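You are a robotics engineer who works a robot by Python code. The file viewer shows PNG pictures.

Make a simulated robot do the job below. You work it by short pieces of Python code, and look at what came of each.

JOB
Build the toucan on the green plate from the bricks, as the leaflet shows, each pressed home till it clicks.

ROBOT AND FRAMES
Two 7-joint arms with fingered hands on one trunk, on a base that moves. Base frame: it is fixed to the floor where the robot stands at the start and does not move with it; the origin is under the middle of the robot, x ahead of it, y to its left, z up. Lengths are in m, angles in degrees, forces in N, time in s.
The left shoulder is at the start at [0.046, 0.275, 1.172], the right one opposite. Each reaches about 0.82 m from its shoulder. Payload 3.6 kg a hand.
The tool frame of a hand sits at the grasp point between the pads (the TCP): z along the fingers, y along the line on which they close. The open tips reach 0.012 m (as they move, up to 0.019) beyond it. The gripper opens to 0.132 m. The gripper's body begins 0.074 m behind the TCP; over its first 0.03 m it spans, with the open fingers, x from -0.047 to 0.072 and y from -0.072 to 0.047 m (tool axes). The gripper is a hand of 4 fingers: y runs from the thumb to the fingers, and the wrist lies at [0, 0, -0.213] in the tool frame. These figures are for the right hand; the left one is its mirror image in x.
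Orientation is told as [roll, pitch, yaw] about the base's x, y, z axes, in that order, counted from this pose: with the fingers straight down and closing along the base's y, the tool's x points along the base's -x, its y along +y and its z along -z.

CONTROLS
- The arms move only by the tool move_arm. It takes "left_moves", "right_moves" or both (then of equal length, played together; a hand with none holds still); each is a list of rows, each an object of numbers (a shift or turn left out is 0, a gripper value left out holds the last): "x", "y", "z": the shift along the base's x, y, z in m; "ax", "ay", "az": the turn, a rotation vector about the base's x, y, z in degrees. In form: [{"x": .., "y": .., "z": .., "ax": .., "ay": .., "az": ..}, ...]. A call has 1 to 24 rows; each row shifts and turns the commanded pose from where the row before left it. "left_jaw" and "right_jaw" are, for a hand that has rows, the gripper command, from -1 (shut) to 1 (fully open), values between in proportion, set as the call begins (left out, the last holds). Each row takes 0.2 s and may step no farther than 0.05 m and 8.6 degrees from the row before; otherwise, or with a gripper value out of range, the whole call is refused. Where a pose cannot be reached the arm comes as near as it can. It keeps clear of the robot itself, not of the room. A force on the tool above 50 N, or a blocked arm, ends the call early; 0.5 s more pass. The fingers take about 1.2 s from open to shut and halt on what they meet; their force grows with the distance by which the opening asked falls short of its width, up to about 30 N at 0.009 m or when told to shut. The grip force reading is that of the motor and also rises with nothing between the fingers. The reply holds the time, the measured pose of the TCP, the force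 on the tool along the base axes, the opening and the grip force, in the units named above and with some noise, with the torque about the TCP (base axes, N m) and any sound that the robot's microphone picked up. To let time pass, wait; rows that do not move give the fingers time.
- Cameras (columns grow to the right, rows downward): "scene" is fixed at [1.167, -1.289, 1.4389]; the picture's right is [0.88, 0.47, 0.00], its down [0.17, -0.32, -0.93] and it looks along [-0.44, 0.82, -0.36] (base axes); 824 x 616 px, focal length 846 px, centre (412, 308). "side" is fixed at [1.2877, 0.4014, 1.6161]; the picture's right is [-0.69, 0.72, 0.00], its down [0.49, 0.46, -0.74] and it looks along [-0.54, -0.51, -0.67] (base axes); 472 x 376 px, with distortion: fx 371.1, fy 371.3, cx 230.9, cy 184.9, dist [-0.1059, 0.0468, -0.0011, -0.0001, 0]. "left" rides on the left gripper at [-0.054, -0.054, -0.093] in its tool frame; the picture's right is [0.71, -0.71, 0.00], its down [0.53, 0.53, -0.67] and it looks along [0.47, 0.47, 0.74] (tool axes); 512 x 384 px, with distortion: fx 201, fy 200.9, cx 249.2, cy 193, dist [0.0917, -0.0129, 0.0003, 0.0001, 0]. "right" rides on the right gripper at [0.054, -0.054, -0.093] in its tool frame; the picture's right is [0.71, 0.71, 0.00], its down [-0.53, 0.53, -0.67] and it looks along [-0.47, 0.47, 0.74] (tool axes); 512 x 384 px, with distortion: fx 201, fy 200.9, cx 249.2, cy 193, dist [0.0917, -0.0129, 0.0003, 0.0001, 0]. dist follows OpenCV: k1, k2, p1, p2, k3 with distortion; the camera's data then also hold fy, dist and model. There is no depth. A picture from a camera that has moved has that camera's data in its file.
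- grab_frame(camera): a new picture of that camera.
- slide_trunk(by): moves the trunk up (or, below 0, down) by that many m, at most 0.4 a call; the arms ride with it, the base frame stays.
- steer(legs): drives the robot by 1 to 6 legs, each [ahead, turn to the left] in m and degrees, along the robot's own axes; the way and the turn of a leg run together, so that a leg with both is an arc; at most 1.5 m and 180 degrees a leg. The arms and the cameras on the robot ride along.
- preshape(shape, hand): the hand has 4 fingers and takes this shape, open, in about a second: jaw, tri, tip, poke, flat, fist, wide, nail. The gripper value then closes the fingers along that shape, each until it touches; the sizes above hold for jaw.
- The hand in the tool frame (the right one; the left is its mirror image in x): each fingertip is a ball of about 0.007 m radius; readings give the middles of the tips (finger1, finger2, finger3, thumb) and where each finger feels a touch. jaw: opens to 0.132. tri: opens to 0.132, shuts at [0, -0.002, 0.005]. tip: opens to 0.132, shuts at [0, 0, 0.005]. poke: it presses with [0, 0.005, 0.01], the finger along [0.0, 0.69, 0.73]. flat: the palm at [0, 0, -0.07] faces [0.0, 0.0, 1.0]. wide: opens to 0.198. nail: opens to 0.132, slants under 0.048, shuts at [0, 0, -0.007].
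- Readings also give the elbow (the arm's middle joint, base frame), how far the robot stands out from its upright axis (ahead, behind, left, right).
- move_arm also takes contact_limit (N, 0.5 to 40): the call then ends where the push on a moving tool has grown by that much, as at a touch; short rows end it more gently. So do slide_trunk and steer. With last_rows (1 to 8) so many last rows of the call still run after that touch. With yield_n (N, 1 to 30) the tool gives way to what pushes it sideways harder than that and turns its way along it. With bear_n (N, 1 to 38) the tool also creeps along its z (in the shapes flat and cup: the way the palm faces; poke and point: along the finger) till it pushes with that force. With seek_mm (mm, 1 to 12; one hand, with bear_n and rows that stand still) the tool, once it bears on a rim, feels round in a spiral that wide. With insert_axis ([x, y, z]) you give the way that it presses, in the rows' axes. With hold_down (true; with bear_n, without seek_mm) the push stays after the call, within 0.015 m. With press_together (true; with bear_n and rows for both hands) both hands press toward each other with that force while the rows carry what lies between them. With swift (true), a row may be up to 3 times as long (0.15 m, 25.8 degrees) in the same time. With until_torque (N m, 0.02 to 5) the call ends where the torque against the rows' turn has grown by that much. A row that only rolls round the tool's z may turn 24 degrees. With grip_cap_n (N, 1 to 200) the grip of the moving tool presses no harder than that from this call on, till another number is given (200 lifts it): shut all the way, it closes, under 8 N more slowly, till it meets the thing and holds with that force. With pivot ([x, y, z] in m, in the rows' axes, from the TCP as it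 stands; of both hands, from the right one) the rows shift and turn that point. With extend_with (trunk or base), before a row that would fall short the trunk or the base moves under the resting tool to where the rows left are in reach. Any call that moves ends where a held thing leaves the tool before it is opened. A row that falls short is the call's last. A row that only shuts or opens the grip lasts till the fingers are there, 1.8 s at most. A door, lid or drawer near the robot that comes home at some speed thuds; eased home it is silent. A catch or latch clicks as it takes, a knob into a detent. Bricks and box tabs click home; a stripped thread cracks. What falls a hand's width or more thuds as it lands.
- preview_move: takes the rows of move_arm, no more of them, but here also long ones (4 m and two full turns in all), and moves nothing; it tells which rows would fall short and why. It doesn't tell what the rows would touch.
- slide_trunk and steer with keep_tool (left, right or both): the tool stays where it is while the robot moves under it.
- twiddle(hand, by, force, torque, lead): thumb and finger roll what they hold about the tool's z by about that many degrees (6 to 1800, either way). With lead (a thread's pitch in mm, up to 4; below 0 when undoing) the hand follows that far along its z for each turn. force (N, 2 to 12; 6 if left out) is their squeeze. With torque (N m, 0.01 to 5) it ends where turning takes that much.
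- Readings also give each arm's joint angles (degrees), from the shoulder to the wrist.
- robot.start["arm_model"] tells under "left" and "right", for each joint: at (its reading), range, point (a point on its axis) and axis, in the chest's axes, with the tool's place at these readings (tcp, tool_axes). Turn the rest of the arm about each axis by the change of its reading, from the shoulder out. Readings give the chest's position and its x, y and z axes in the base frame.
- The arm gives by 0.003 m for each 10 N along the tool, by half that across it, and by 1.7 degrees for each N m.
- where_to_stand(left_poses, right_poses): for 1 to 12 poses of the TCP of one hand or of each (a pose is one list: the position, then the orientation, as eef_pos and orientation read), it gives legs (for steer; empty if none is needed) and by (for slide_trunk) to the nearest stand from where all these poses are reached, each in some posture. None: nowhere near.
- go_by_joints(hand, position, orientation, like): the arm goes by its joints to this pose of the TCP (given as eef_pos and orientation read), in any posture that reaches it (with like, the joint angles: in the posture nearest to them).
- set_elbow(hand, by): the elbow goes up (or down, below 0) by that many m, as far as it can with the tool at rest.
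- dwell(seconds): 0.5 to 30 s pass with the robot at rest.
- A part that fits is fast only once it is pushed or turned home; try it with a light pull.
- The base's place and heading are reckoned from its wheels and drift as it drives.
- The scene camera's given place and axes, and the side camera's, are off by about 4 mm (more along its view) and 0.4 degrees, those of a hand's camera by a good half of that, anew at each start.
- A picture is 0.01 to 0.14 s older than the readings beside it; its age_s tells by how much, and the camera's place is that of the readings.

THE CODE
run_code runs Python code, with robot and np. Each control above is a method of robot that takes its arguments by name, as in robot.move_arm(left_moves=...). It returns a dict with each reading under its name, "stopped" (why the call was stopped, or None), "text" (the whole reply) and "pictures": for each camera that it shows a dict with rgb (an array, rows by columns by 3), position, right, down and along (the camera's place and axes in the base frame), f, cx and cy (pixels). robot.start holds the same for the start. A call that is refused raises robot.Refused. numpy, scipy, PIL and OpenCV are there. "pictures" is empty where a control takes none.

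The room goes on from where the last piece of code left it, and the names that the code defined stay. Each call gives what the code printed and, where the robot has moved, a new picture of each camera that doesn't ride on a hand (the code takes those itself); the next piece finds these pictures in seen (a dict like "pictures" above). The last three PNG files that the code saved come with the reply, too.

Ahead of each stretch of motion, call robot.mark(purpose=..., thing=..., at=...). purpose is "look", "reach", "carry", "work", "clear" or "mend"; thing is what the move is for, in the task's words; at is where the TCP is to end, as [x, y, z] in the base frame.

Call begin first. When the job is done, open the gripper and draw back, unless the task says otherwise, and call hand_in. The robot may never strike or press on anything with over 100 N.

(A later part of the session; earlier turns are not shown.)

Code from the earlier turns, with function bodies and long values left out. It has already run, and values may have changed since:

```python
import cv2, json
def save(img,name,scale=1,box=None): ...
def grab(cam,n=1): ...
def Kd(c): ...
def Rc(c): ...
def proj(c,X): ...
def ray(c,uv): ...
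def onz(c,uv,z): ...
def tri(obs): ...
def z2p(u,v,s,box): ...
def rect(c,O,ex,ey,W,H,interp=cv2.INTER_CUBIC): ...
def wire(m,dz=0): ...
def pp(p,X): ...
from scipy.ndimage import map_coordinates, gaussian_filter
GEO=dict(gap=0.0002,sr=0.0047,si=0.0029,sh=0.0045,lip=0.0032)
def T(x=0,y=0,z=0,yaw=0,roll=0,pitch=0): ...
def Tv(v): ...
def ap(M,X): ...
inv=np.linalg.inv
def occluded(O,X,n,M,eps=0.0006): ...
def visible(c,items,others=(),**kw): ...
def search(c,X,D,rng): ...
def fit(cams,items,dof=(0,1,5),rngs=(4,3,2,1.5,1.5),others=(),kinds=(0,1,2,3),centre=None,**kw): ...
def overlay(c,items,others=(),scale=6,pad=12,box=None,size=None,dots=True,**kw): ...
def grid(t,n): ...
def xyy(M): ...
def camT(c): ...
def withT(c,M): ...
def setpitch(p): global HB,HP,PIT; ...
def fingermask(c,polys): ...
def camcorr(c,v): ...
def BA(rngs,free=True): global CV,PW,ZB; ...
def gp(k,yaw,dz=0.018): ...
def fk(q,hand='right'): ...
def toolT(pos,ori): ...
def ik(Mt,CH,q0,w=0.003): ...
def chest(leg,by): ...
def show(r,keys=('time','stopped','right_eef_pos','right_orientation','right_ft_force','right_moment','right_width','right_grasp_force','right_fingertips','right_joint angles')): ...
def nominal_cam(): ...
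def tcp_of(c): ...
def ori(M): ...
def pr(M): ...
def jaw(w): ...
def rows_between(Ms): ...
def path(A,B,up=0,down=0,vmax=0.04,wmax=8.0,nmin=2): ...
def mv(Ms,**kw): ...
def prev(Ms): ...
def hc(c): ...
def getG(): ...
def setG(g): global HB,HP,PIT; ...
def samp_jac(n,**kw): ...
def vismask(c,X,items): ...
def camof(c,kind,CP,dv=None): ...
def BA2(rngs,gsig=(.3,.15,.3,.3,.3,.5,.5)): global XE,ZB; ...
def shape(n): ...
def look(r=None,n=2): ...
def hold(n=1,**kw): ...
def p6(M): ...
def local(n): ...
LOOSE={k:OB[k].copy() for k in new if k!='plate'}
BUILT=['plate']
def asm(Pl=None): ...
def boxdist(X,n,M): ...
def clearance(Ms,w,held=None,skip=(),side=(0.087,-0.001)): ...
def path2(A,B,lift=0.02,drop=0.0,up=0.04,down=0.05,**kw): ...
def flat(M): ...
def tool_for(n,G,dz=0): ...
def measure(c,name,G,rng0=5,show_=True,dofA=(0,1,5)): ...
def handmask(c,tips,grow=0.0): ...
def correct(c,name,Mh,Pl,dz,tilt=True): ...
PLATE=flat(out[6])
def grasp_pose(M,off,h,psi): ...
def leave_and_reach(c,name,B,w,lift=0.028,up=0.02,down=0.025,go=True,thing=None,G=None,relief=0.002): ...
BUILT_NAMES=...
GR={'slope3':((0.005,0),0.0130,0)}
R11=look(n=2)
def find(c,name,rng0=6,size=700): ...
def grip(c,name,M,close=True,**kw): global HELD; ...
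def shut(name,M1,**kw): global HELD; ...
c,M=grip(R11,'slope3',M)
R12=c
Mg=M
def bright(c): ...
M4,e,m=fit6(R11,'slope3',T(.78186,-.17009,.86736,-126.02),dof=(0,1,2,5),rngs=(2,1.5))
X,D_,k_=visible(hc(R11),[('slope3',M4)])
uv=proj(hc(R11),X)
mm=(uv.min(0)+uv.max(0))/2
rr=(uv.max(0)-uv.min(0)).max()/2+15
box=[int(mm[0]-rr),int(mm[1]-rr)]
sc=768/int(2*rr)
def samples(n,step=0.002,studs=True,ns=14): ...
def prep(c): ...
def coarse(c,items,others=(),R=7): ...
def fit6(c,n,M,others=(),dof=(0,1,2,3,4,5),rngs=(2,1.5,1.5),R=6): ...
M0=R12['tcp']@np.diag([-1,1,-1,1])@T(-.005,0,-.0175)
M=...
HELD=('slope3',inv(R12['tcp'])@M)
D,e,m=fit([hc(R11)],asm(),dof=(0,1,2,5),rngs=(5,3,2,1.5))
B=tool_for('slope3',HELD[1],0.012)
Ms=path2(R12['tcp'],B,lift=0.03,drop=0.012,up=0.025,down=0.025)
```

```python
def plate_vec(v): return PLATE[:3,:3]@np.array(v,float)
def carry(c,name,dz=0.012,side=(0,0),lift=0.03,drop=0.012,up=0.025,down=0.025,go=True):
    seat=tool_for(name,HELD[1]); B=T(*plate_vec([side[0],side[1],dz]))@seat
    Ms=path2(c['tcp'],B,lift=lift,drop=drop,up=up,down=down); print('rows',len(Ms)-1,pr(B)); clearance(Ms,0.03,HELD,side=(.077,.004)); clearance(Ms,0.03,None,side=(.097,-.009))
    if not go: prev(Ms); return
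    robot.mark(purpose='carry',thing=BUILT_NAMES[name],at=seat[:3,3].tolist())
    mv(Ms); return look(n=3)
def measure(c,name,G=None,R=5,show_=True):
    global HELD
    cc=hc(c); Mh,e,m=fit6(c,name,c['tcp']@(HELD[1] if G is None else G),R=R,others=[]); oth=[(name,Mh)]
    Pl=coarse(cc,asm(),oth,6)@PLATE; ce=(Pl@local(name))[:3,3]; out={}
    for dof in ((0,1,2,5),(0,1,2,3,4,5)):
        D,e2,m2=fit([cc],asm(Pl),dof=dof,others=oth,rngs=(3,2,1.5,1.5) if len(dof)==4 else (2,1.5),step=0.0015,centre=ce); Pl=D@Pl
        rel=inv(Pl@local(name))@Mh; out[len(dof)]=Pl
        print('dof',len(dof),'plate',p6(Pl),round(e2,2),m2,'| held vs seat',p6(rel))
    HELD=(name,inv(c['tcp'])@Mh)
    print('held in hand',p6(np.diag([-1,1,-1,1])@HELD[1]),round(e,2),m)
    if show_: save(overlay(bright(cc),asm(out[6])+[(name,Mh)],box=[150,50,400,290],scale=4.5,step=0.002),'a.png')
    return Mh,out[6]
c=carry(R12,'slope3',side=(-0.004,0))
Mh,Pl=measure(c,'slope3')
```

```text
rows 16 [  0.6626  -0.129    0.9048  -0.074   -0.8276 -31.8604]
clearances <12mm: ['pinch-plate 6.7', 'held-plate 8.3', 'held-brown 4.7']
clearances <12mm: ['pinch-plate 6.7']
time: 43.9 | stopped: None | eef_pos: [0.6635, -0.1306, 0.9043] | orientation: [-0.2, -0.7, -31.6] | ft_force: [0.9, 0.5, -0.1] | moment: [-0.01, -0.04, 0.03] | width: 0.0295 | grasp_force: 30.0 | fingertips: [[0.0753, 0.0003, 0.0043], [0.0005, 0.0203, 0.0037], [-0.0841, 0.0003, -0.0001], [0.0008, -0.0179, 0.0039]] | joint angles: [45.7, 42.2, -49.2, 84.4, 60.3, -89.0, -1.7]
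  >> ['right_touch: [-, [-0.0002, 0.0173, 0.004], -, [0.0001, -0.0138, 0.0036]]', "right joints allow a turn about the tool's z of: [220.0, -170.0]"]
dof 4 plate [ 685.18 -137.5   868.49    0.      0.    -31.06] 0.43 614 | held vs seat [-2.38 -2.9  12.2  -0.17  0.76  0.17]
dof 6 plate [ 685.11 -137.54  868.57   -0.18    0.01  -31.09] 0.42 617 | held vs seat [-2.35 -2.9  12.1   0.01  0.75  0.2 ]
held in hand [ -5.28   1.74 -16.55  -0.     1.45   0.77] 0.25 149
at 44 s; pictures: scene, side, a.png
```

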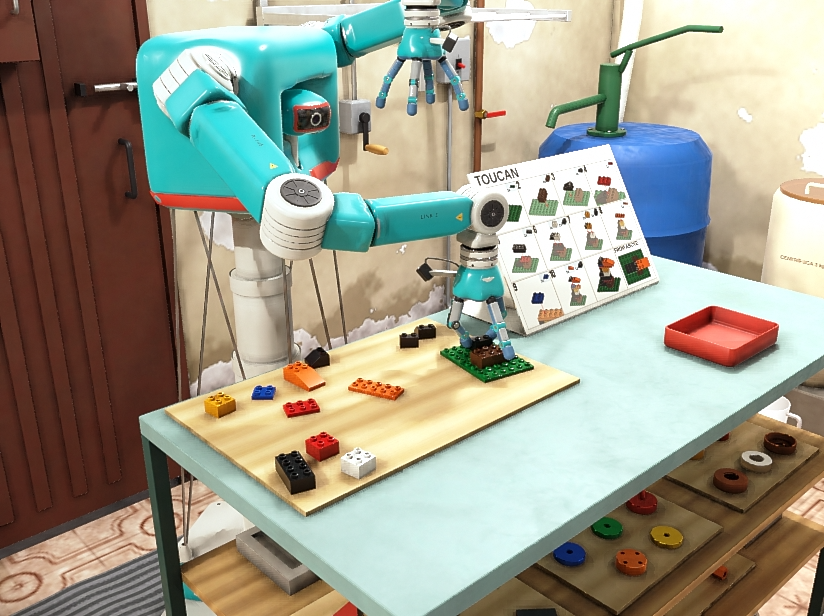

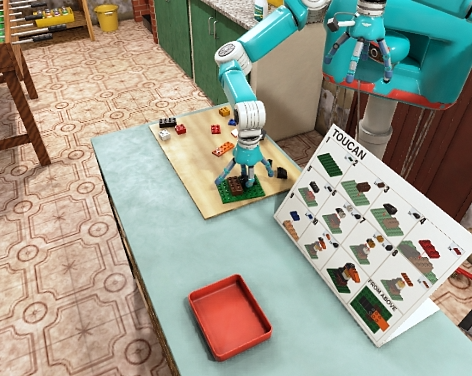

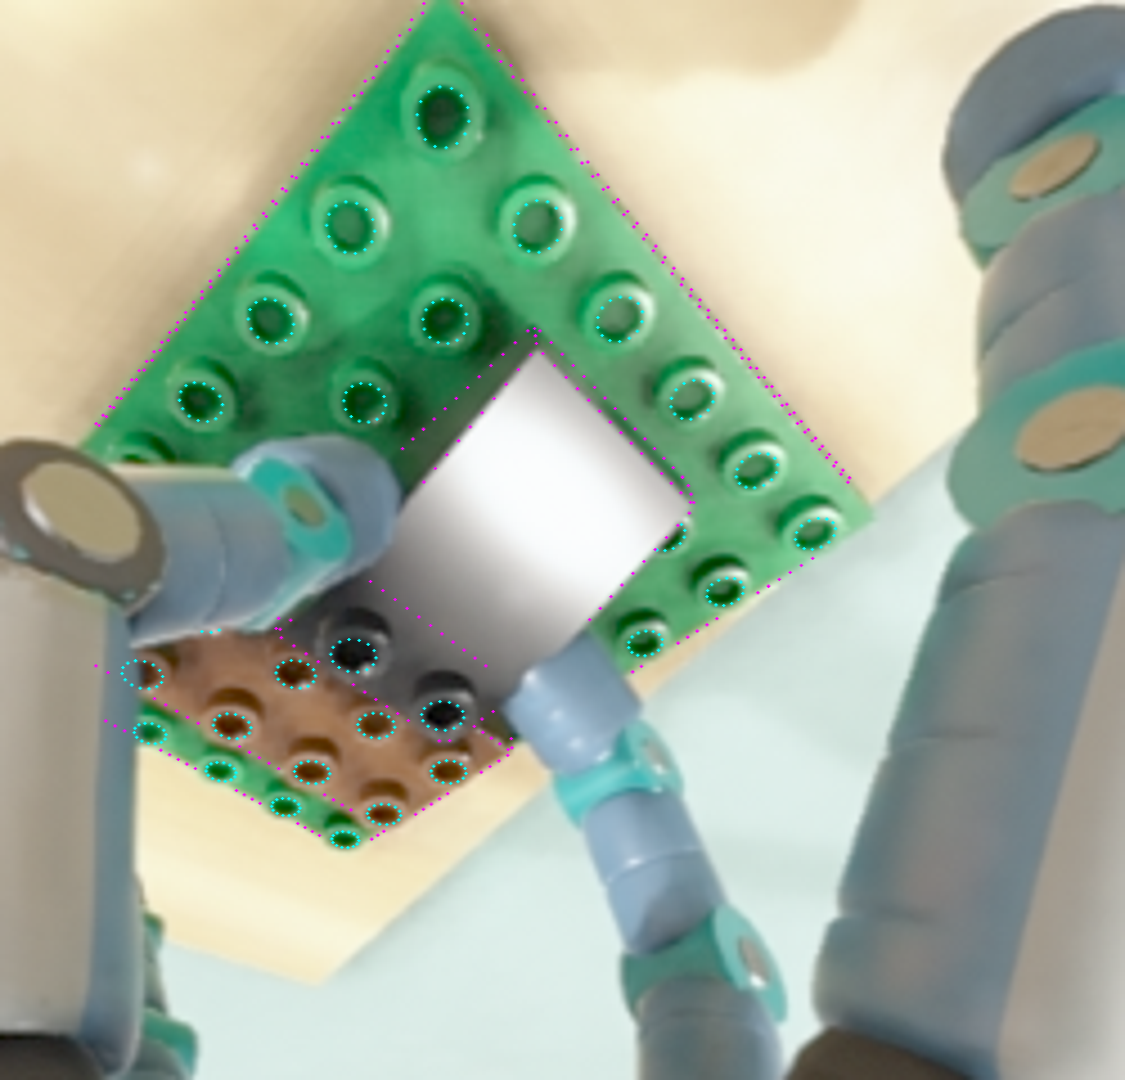

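```python
def step_to(c,name,Mh,Pl,dz,side=(0,0),level=True):
    """tool pose: hand upright (unless the brick is tilted in it), brick's bottom centre dz above its seat"""
    seat=Pl@local(name); rel=p6(inv(seat)@Mh); A=c['tcp']; o=ori(A)
    Rn=toolT(A[:3,3],[0,0,o[2]-rel[5]]); G=inv(A)@Mh
    if not level:
        Rn=flat(seat)@inv(G)
    p=ap(flat(seat),[side[0],side[1],dz]); Rn[:3,3]+=p-(Rn@G)[:3,3]; return Rn
B=step_to(c,'slope3',Mh,Pl,0.0058,side=(-0.0004,0)); print(pr(B)-pr(c['tcp']))
PLATE=flat(Pl)
r=mv(path(c['tcp'],B,down=0.004,nmin=3))
c=look(n=2); Mh,Pl=measure(c,'slope3',R=2)
```

```text
[ 0.0033  0.0013 -0.0064  0.1582  0.6874 -0.2   ]
time: 44.8 | stopped: None | eef_pos: [0.6689, -0.1281, 0.896] | orientation: [0.1, -0.4, -31.6] | ft_force: [0.3, 0.0, -0.3] | moment: [0.01, 0.01, 0.01] | width: 0.0295 | grasp_force: 30.2 | fingertips: [[0.0753, 0.0003, 0.0043], [0.0005, 0.0203, 0.0037], [-0.0841, 0.0003, -0.0001], [0.0008, -0.0179, 0.0039]] | joint angles: [45.7, 41.2, -49.3, 82.2, 60.3, -87.8, -2.8]
  >> ['right_touch: [-, [-0.0003, 0.0163, 0.0035], -, [-0.001, -0.0147, 0.0038]]', "right joints allow a turn about the tool's z of: [220.0, -170.0]"]
dof 4 plate [ 686.27 -137.2   869.17    0.      0.    -31.1 ] 0.42 609 | held vs seat [-0.66  0.21  5.87 -0.19  1.04 -0.17]
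dof 6 plate [ 686.24 -137.2   869.2    -0.04    0.05  -31.09] 0.42 607 | held vs seat [-0.65  0.22  5.82 -0.15  0.99 -0.18]
held in hand [ -5.43   1.31 -15.85  -0.3    1.26   0.51] 0.21 156
at 45 s; pictures: scene, side, a.png
```

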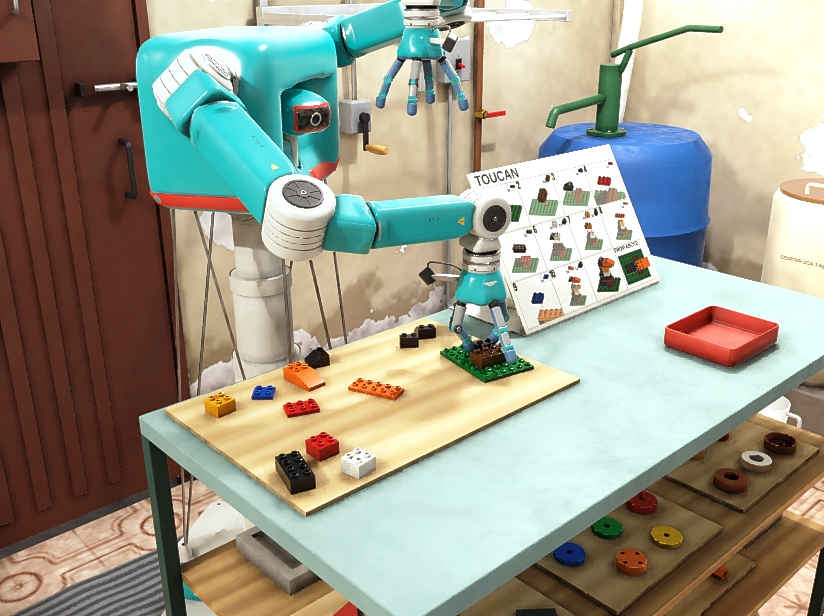

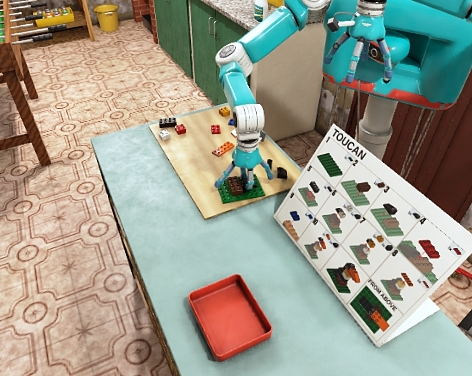

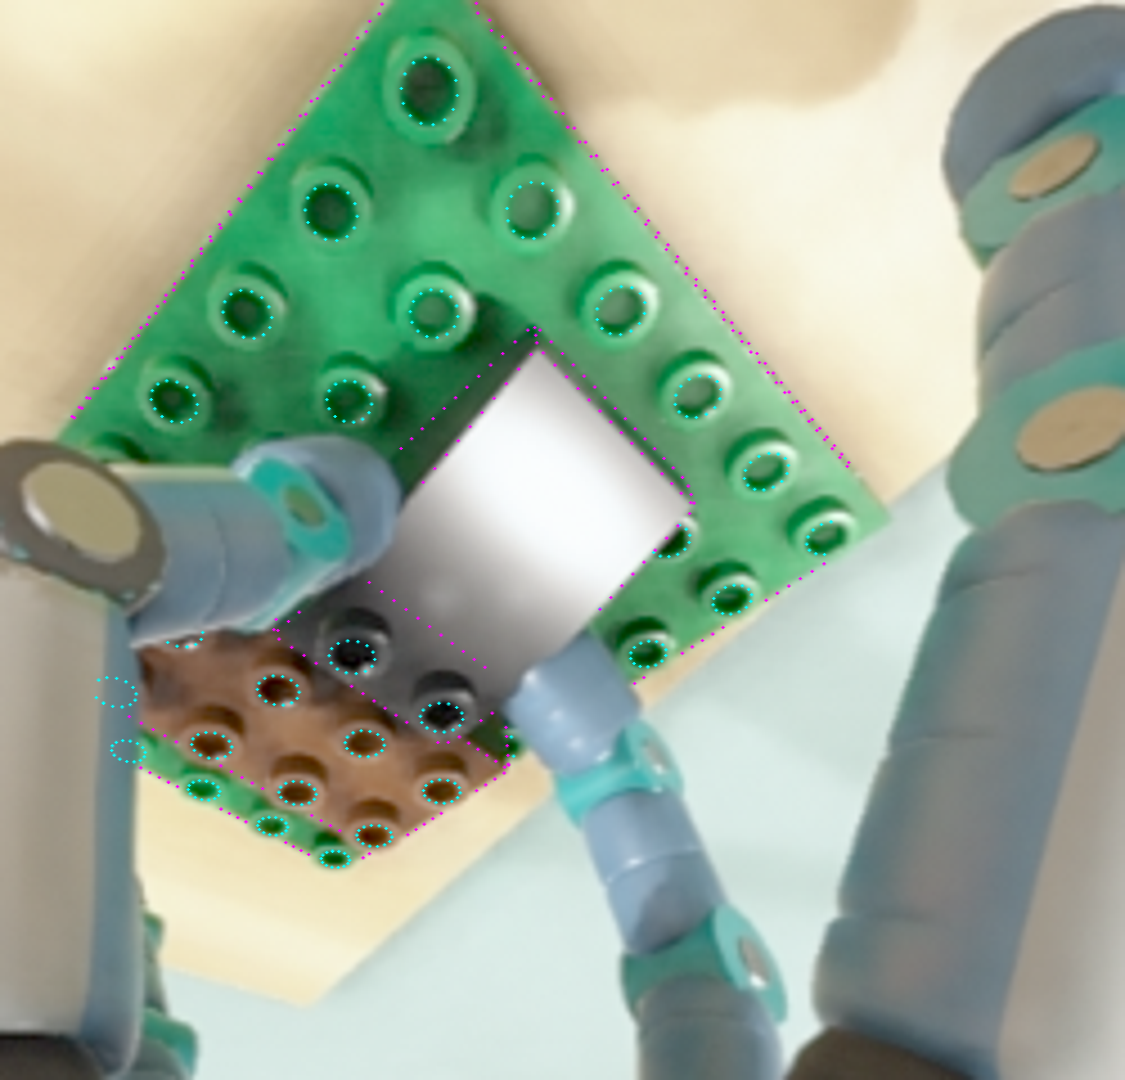

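```python
_hm=handmask
def handmask(c,tips,grow=0.0):
    m=_hm(c,tips,grow).astype(np.uint8)
    if abs(tips[3][1])<0.027: cv2.fillPoly(m,[np.array([(150,190),(181,190),(183,280),(150,280)],np.int32)],1)
    return m>0
def press(c,name,corr=(0,0),F=20,n=7):
    seat=tool_for(name,HELD[1]); robot.mark(purpose='work',thing=BUILT_NAMES[name],at=seat[:3,3].tolist())
    A=c['tcp']; B=T(*plate_vec([corr[0],corr[1],0]))@A
    r=mv([A]+[B]*n,bear_n=F,insert_axis=[0,0,-1]); return r,look(n=2)
PLATE=flat(Pl)
r,c=press(c,'slope3',(0.0004,-0.0003))
Mh,Pl=measure(c,'slope3')
```

```text
time: 46.4 | stopped: None | eef_pos: [0.6678, -0.1278, 0.8904] | orientation: [0.5, -0.7, -31.8] | ft_force: [-0.8, -2.1, 19.2] | moment: [-0.02, 0.02, 0.04] | width: 0.0314 | grasp_force: 30.0 | fingertips: [[0.0753, 0.0003, 0.0043], [-0.0006, 0.0204, 0.0029], [-0.0841, 0.0003, -0.0001], [-0.0004, -0.0189, 0.0034]] | joint angles: [45.3, 40.7, -49.5, 81.1, 59.5, -86.7, -3.4]
  >> ['right_mean force: [-2.03, -1.79, 14.95]', 'right_touch: [-, [0.0001, 0.0174, 0.0035], -, [0.0, -0.015, 0.0032]]', "right joints allow a turn about the tool's z of: [220.0, -170.0]"]
dof 4 plate [ 685.15 -137.78  867.82    0.      0.    -31.24] 0.42 585 | held vs seat [-0.4  -0.17  1.12  0.57  2.35  0.32]
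dof 6 plate [ 685.13 -137.79  867.83   -0.05    0.03  -31.25] 0.4 584 | held vs seat [-0.39 -0.16  1.09  0.62  2.32  0.33]
held in hand [ -5.74   1.43 -14.25   0.25   2.9    0.81] 0.21 158
at 46 s; pictures: scene, side, a.png
```

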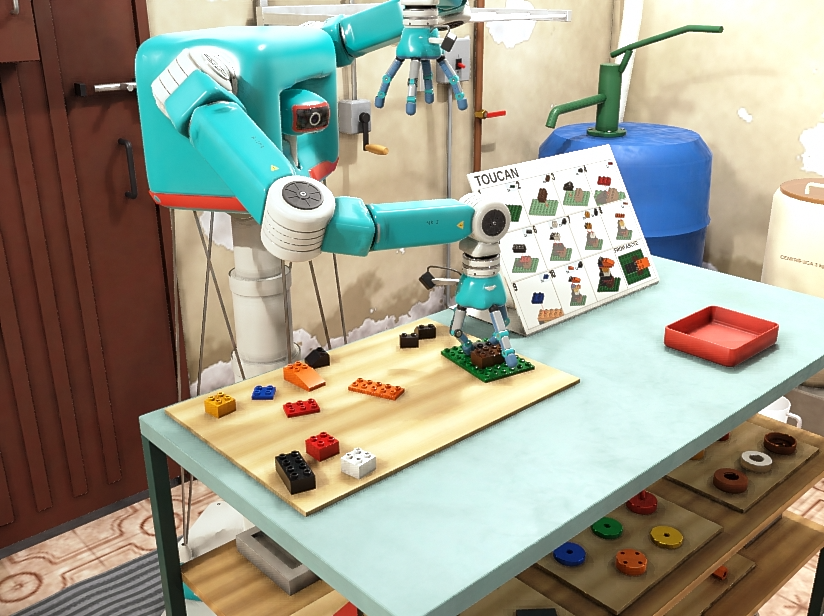

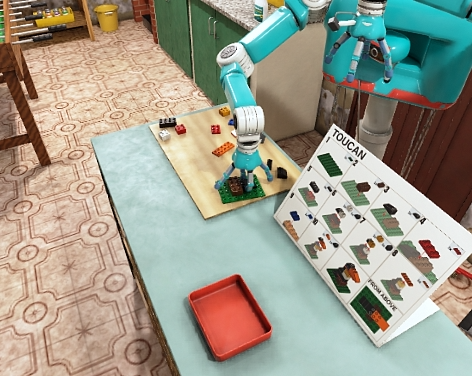

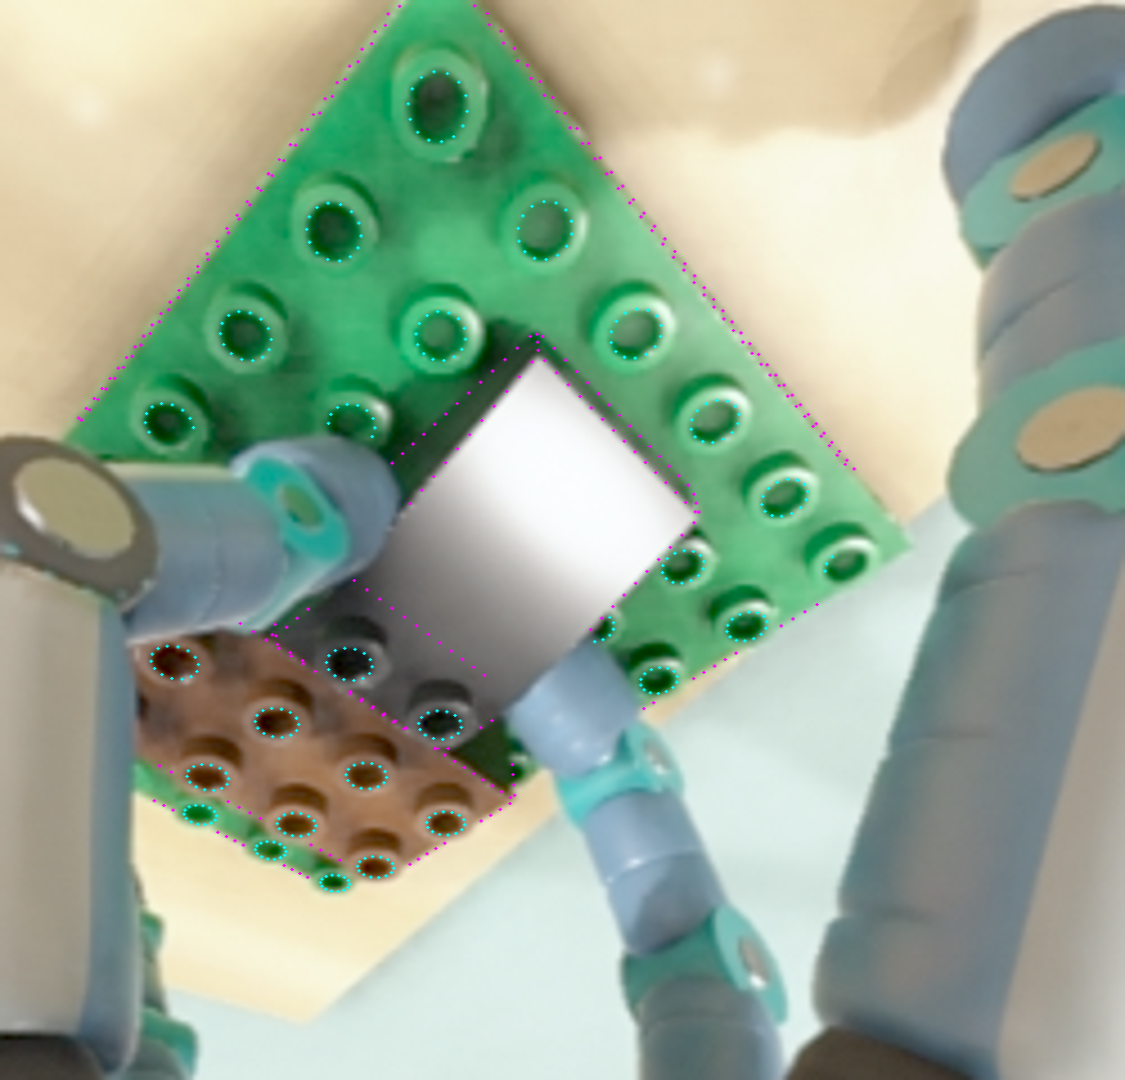

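```python
r,c=press(c,'slope3',(0,0),F=29,n=5)
Mh,Pl=measure(c,'slope3',R=3)
```

```text
time: 47.7 | stopped: None | eef_pos: [0.6681, -0.1281, 0.8886] | orientation: [0.7, -0.7, -31.6] | ft_force: [-3.9, -3.1, 29.2] | moment: [-0.06, 0.02, 0.01] | width: 0.0325 | grasp_force: 29.6 | fingertips: [[0.0753, 0.0003, 0.0043], [-0.0009, 0.019, 0.0027], [-0.0841, 0.0003, -0.0001], [-0.0004, -0.0189, 0.0034]] | joint angles: [45.3, 40.4, -49.6, 80.5, 59.3, -86.3, -3.8]
  >> ['right_mean force: [-3.36, -2.02, 25.48]', 'right_touch: [-, [-0.0002, 0.0167, 0.0035], -, [0.0007, -0.0146, 0.0024]]', "right joints allow a turn about the tool's z of: [220.0, -170.0]", 'heard: click']
dof 4 plate [ 685.58 -135.89  868.86    0.      0.    -31.3 ] 0.38 577 | held vs seat [-0.38 -0.56  1.15  0.19  0.93 -0.  ]
dof 6 plate [ 685.58 -135.89  868.85   -0.02   -0.01  -31.31] 0.38 581 | held vs seat [-0.38 -0.56  1.16  0.21  0.94  0.  ]
held in hand [ -5.7    0.61 -12.39  -0.34   1.62   0.36] 0.15 162
at 48 s; pictures: scene, side, a.png
```

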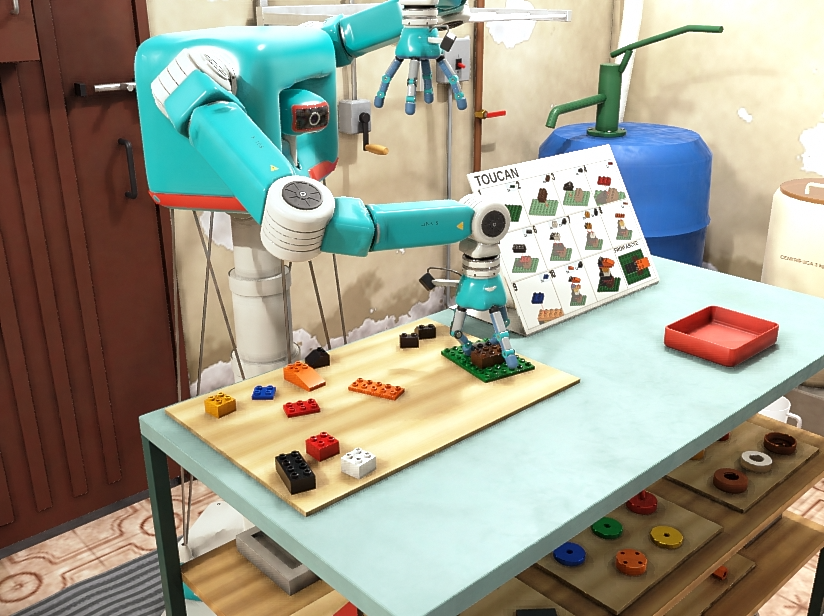

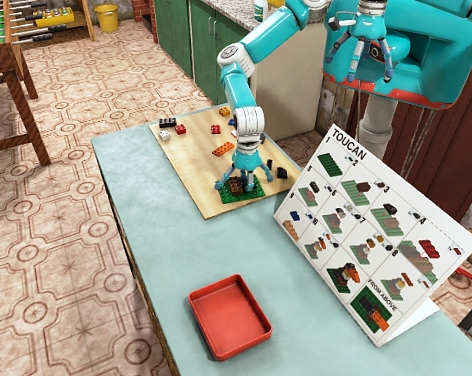

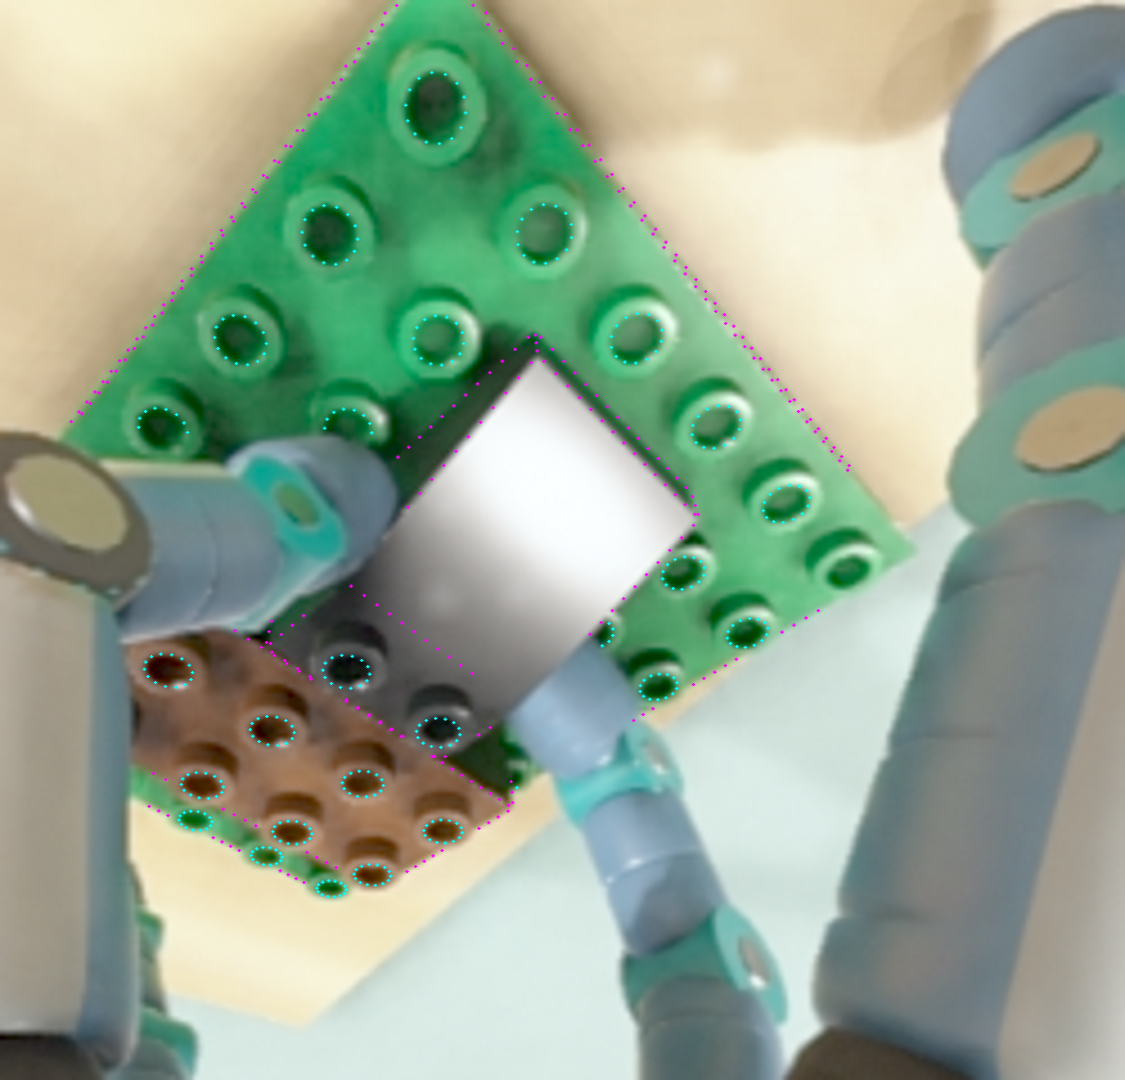

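```python
PLATE=flat(Pl); PLATE[2,3]=0.8687; BUILT.append('slope3')
def unload(c,dz):
    robot.mark(purpose='clear',thing=BUILT_NAMES[BUILT[-1]],at=(T(z=.03)@c['tcp'])[:3,3].tolist())
    A=c['tcp']; return mv([A,T(z=dz*.65)@A,T(z=dz)@A])
def cur(r):
    return toolT(r['right_eef_pos'],r['right_orientation'])
def leave_and_reach(A,name,B,w,lift=0.028,up=0.02,down=0.025,go=True,G=None,opened=False,vmax=0.04):
    Ms=path2(A,B,lift=lift,up=up,down=down,vmax=vmax); print('rows',len(Ms)-1); clearance(Ms[1:],w,side=(0.077,0.004)); clearance(Ms[1:],w,side=(0.097,-0.009))
    if not go: prev(Ms); return
    if not opened: hold(right_jaw=jaw(w))
    robot.mark(purpose='reach',thing=BUILT_NAMES[name],at=(G if G is not None else B)[:3,3].tolist())
    return mv(Ms,right_jaw=jaw(w))
def checkgrasp(name,w):
    G=grasp_pose(LOOSE[name],*GR[name]); print(name,pr(G))
    for sd in((0.076,0.004),(0.087,-0.001),(0.097,-0.009)): clearance([T(z=.03)@G,G],w,side=sd)
    return G
GR['redp']=((-0.006,0),0.007,0)
G=checkgrasp('redp',0.044)
r=unload(c,0.012)
```

```text
redp [ 0.5104 -0.4153  0.8824  0.      0.     48.9179]
clearances <12mm: ['pinch-redp 6.4']
clearances <12mm: ['pinch-redp 6.4']
clearances <12mm: ['pinch-redp 6.4']
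time: 48.4 | stopped: None | eef_pos: [0.668, -0.1274, 0.8895] | orientation: [0.4, -0.5, -31.7] | ft_force: [-0.3, 1.0, 8.1] | moment: [0.05, 0.0, 0.02] | width: 0.0316 | grasp_force: 30.5 | fingertips: [[0.0753, 0.0003, 0.0043], [0.0, 0.0202, 0.0033], [-0.0841, 0.0003, -0.0001], [-0.0004, -0.0189, 0.0034]] | joint angles: [45.3, 40.7, -49.4, 81.2, 59.6, -86.9, -3.4]
  >> ['right_touch: [-, [0.0001, 0.0168, 0.0027], -, [0.0001, -0.0155, 0.0033]]', "right joints allow a turn about the tool's z of: [220.0, -170.0]"]
at 48 s; pictures: scene, side
```

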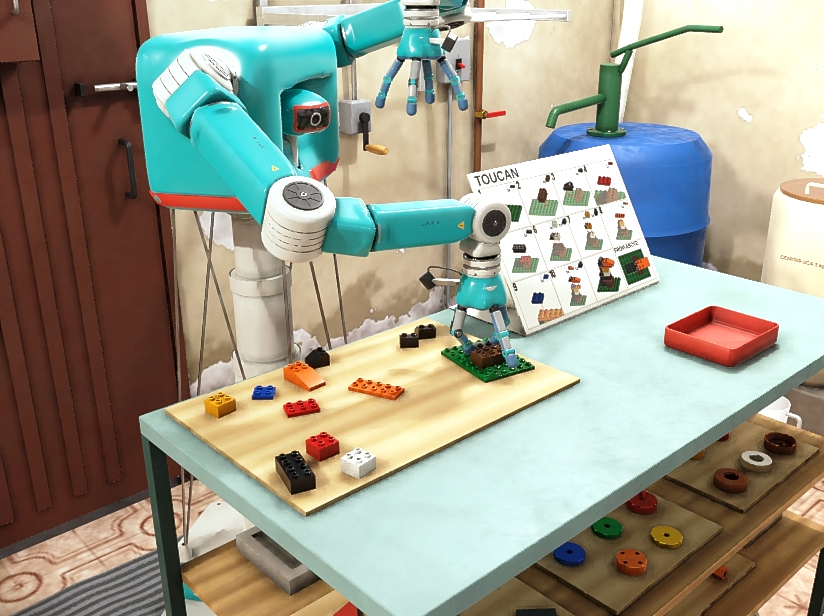

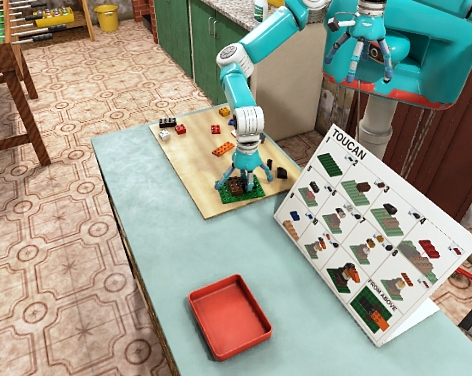

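```python
A=cur(r); r=mv([A,T(z=.005)@A,T(z=.005)@A],right_jaw=jaw(0.044))
A=cur(r); r=leave_and_reach(A,'redp',T(z=0.022)@G,0.044,G=G,opened=True,lift=0.03,up=0.03,down=0.05)
c=look(n=2); print(pr(c['tcp'])-pr(T(z=0.022)@G)); M=find(c,'redp')
```

```text
time: 49.3 | stopped: None | eef_pos: [0.6669, -0.1293, 0.891] | orientation: [0.0, -0.4, -31.6] | ft_force: [0.6, -0.8, 0.7] | moment: [-0.03, -0.02, 0.01] | width: 0.0406 | grasp_force: 0.1 | fingertips: [[0.075, 0.0, 0.0031], [-0.0003, 0.024, 0.0044], [-0.0841, 0.0003, -0.0001], [0.001, -0.0233, 0.0043]] | joint angles: [45.3, 40.9, -49.4, 81.6, 59.8, -87.3, -3.2]
  >> ["right joints allow a turn about the tool's z of: [220.0, -170.0]"]
rows 13
clearances <12mm: []
clearances <12mm: []
time: 52.5 | stopped: None | eef_pos: [0.5104, -0.418, 0.9031] | orientation: [0.2, 0.2, 48.8] | ft_force: [0.0, -0.5, -1.1] | moment: [-0.04, 0.0, -0.02] | width: 0.0438 | grasp_force: 0.2 | fingertips: [[0.0957, -0.0001, -0.0095], [0.0003, 0.0282, 0.005], [-0.0957, 0.0002, -0.0089], [-0.0003, -0.0289, 0.0045]] | joint angles: [6.9, 93.9, -44.3, 113.7, 77.3, -54.1, -96.0]
  >> ["right joints allow a turn about the tool's z of: [270.0, -70.0]"]
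[ 0.0006 -0.0006 -0.0021  0.2313  0.1255 -0.1294]
was [ 514.37 -410.73  869.6     0.      0.     48.92] 
3dof [ 514.47 -410.22  869.97    0.      0.     48.85] 0.44 233 
4dof [ 514.37 -409.27  868.05    0.      0.     48.82] 0.24 239
at 52 s; pictures: scene, side, a.png
```

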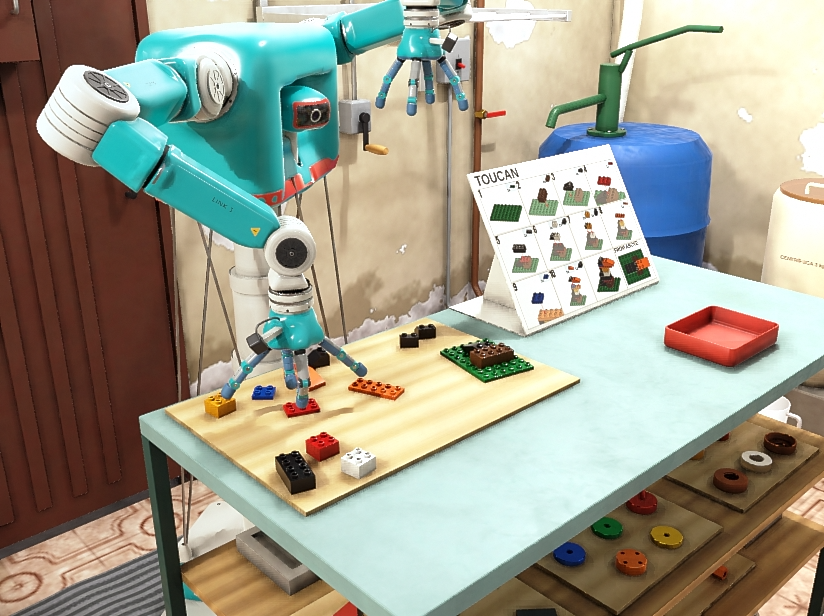

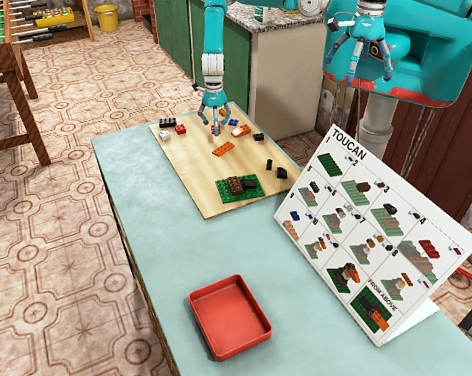

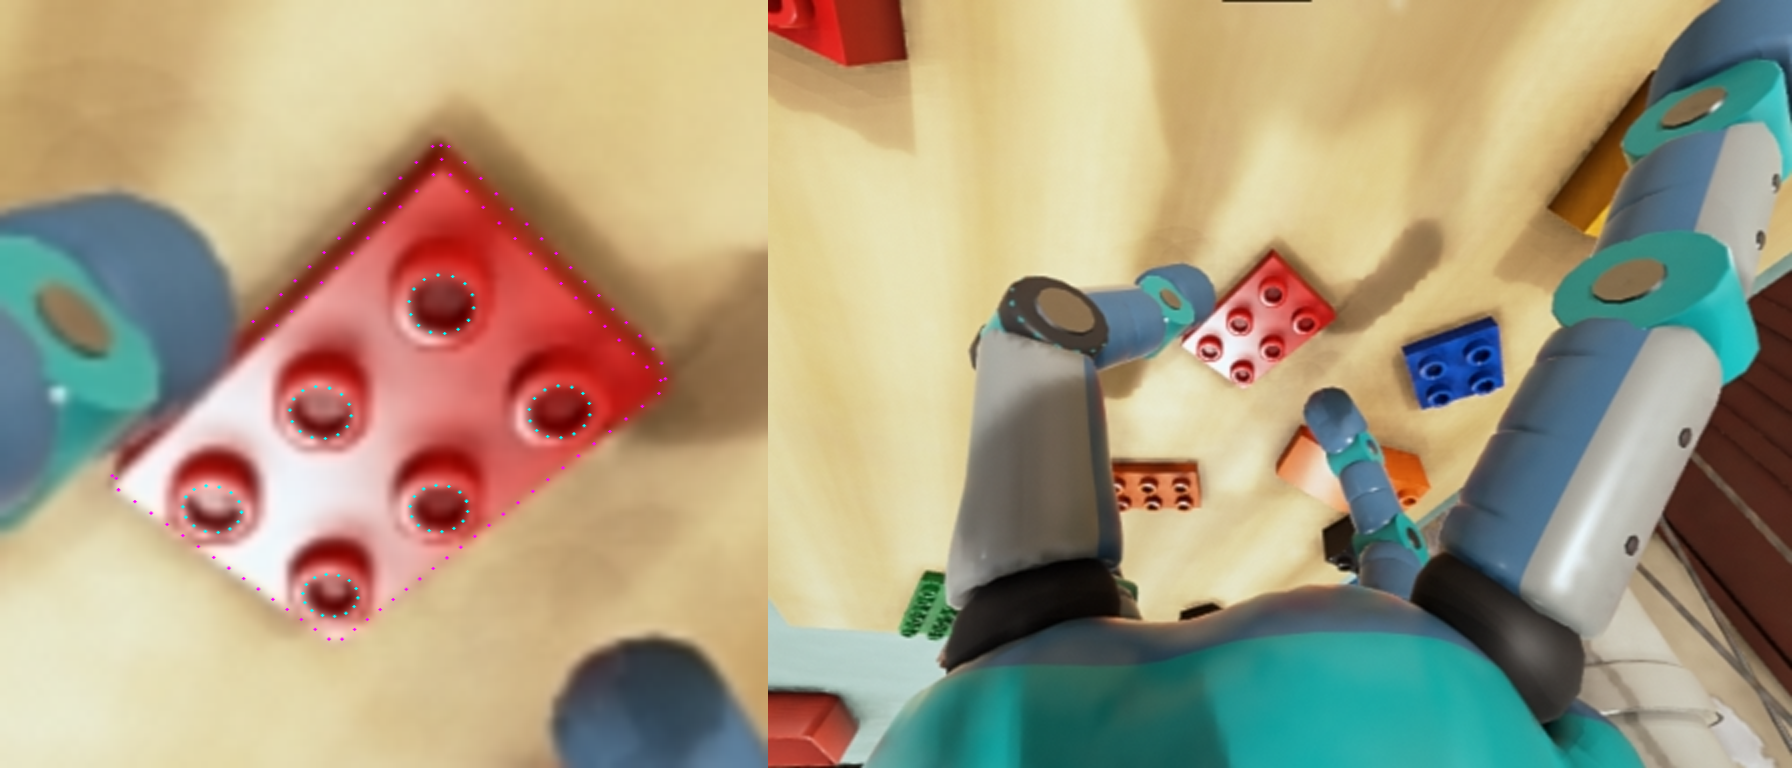

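```python
def grip_flat(c,name,M,cap=14):
    G=grasp_pose(M,*GR[name]); A=c['tcp']; oa=ori(A); og=ori(G); G=toolT(G[:3,3]+[0,0,0.001],[0,0,oa[2]+(og[2]-oa[2]+180)%360-180])
    r=mv(path(A,G,down=0.012,vmax=0.012,nmin=3))
    r=hold(3,bear_n=3.5,insert_axis=[0,0,-1])
    c1=look(n=1); M1,e,m=fit6(c1,name,M,dof=(0,1,2,5)); rel=p6(inv(grasp_pose(M1,*GR[name]))@c1['tcp']); print('tool vs wanted (tool axes)',rel,round(e,2),m)
    if np.abs(rel[:2]).max()<2.5 and e<.5 and r['right_ft_force'][2]>1: return shut(name,M1,bear_n=3,insert_axis=[0,0,-1],grip_cap_n=cap)
    return c1,M1
c,M=grip_flat(c,'redp',M)
```

```text
time: 53.4 | stopped: None | eef_pos: [0.5099, -0.4112, 0.8834] | orientation: [0.2, 0.2, 48.7] | ft_force: [0.3, 0.2, -0.7] | moment: [0.0, 0.01, 0.0] | width: 0.0438 | grasp_force: 0.1 | fingertips: [[0.0957, -0.0001, -0.0095], [0.0003, 0.0282, 0.005], [-0.0957, 0.0002, -0.0089], [-0.0003, -0.0289, 0.0045]] | joint angles: [7.1, 90.2, -45.4, 111.7, 74.0, -54.3, -95.1]
  >> ["right joints allow a turn about the tool's z of: [310.0, -80.0]"]
time: 54.4 | stopped: None | eef_pos: [0.51, -0.4132, 0.8802] | orientation: [0.1, 0.1, 48.7] | ft_force: [0.4, -0.2, 3.7] | moment: [0.0, 0.03, -0.03] | width: 0.0443 | grasp_force: 0.0 | fingertips: [[0.0957, -0.0001, -0.0095], [0.0003, 0.0282, 0.005], [-0.0957, 0.0002, -0.0089], [-0.0003, -0.0289, 0.0045]] | joint angles: [6.9, 90.0, -45.6, 111.5, 73.8, -54.1, -95.2]
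  >> ['right_mean force: [0.07, -0.13, 1.54]', 'right_touch: [-, [-0.0009, 0.0277, 0.0128], -, [0.0001, -0.0306, 0.0127]]', "right joints allow a turn about the tool's z of: [320.0, -80.0]"]
tool vs wanted (tool axes) [-1.34  1.1   1.13 -0.21  0.16  0.22] 0.27 274
time: 55.1 | stopped: None | eef_pos: [0.5107, -0.4124, 0.8818] | orientation: [0.2, 0.0, 48.6] | ft_force: [0.3, -0.6, 4.0] | moment: [-0.02, -0.04, 0.03] | width: 0.0325 | grasp_force: 0.0 | fingertips: [[0.0957, -0.0001, -0.0095], [-0.0001, 0.0228, 0.0049], [-0.0957, 0.0002, -0.0089], [0.0004, -0.0224, 0.0054]] | joint angles: [6.9, 90.0, -45.5, 111.5, 73.6, -54.1, -95.1]
  >> ['right_touch: [-, [-0.0007, 0.0225, 0.0128], -, [-0.0001, -0.0247, 0.0128]]', "right joints allow a turn about the tool's z of: [320.0, -80.0]"]
in hand [  4.61  -0.36 -11.63  -0.35   0.33   0.33] 0.32 219
at 55 s; pictures: scene, side, a.png
```

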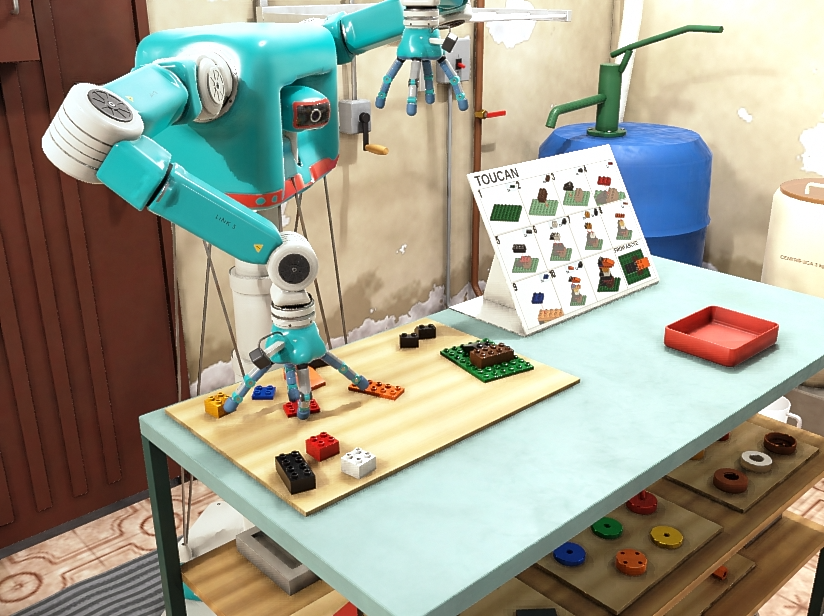

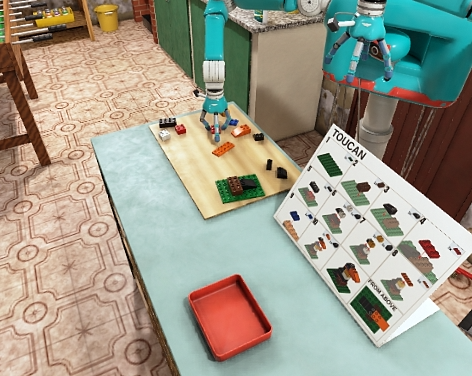

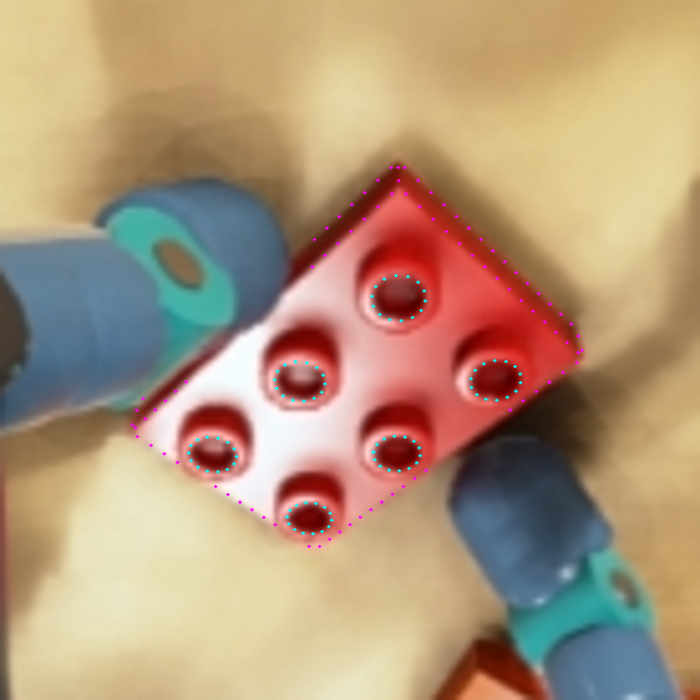

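```python
c1=look(n=1); M1,e,m=fit6(c1,'redp',M); print(p6(np.diag([-1,1,-1,1])@inv(c1['tcp'])@M1),e,m)
robot.mark(purpose='carry',thing='red plate brick',at=tool_for('redp',HELD[1])[:3,3].tolist())
A=c1['tcp']; r=mv([A,A,T(z=.004)@A,T(z=.012)@A,T(z=.02)@A])
c=look(n=2); M2,e,m=fit6(c,'redp',c['tcp']@inv(c1['tcp'])@M1); HELD=('redp',inv(c['tcp'])@M2); print(p6(np.diag([-1,1,-1,1])@HELD[1]),e,m)
save(np.hstack([overlay(hc(c1),[('redp',M1)],size=700,pad=25),overlay(hc(c),[('redp',M2)],size=700,pad=25)]),'a.png')
```

```text
[  4.6   -0.39 -11.6   -0.41   0.34   0.33] 0.3161942178881926 220
time: 56.4 | stopped: None | eef_pos: [0.5118, -0.4122, 0.8987] | orientation: [0.3, 0.0, 48.7] | ft_force: [0.0, 0.7, 0.0] | moment: [0.02, 0.01, 0.01] | width: 0.0202 | grasp_force: 13.2 | fingertips: [[0.0839, -0.0002, -0.0012], [-0.0007, 0.0089, 0.0008], [-0.0832, 0.0009, 0.0001], [-0.0002, -0.0123, 0.0029]] | joint angles: [7.2, 92.8, -44.4, 113.6, 76.2, -54.7, -95.1]
  >> ['right_touch: [-, [-0.0007, 0.0082, 0.0063], -, [0.0002, -0.0126, 0.0095]]', "right joints allow a turn about the tool's z of: [310.0, -70.0]"]
[  9.63  -0.28 -15.77   4.4   -1.61  -1.85] 0.23969874878531242 123
at 56 s; pictures: scene, side, a.png
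```

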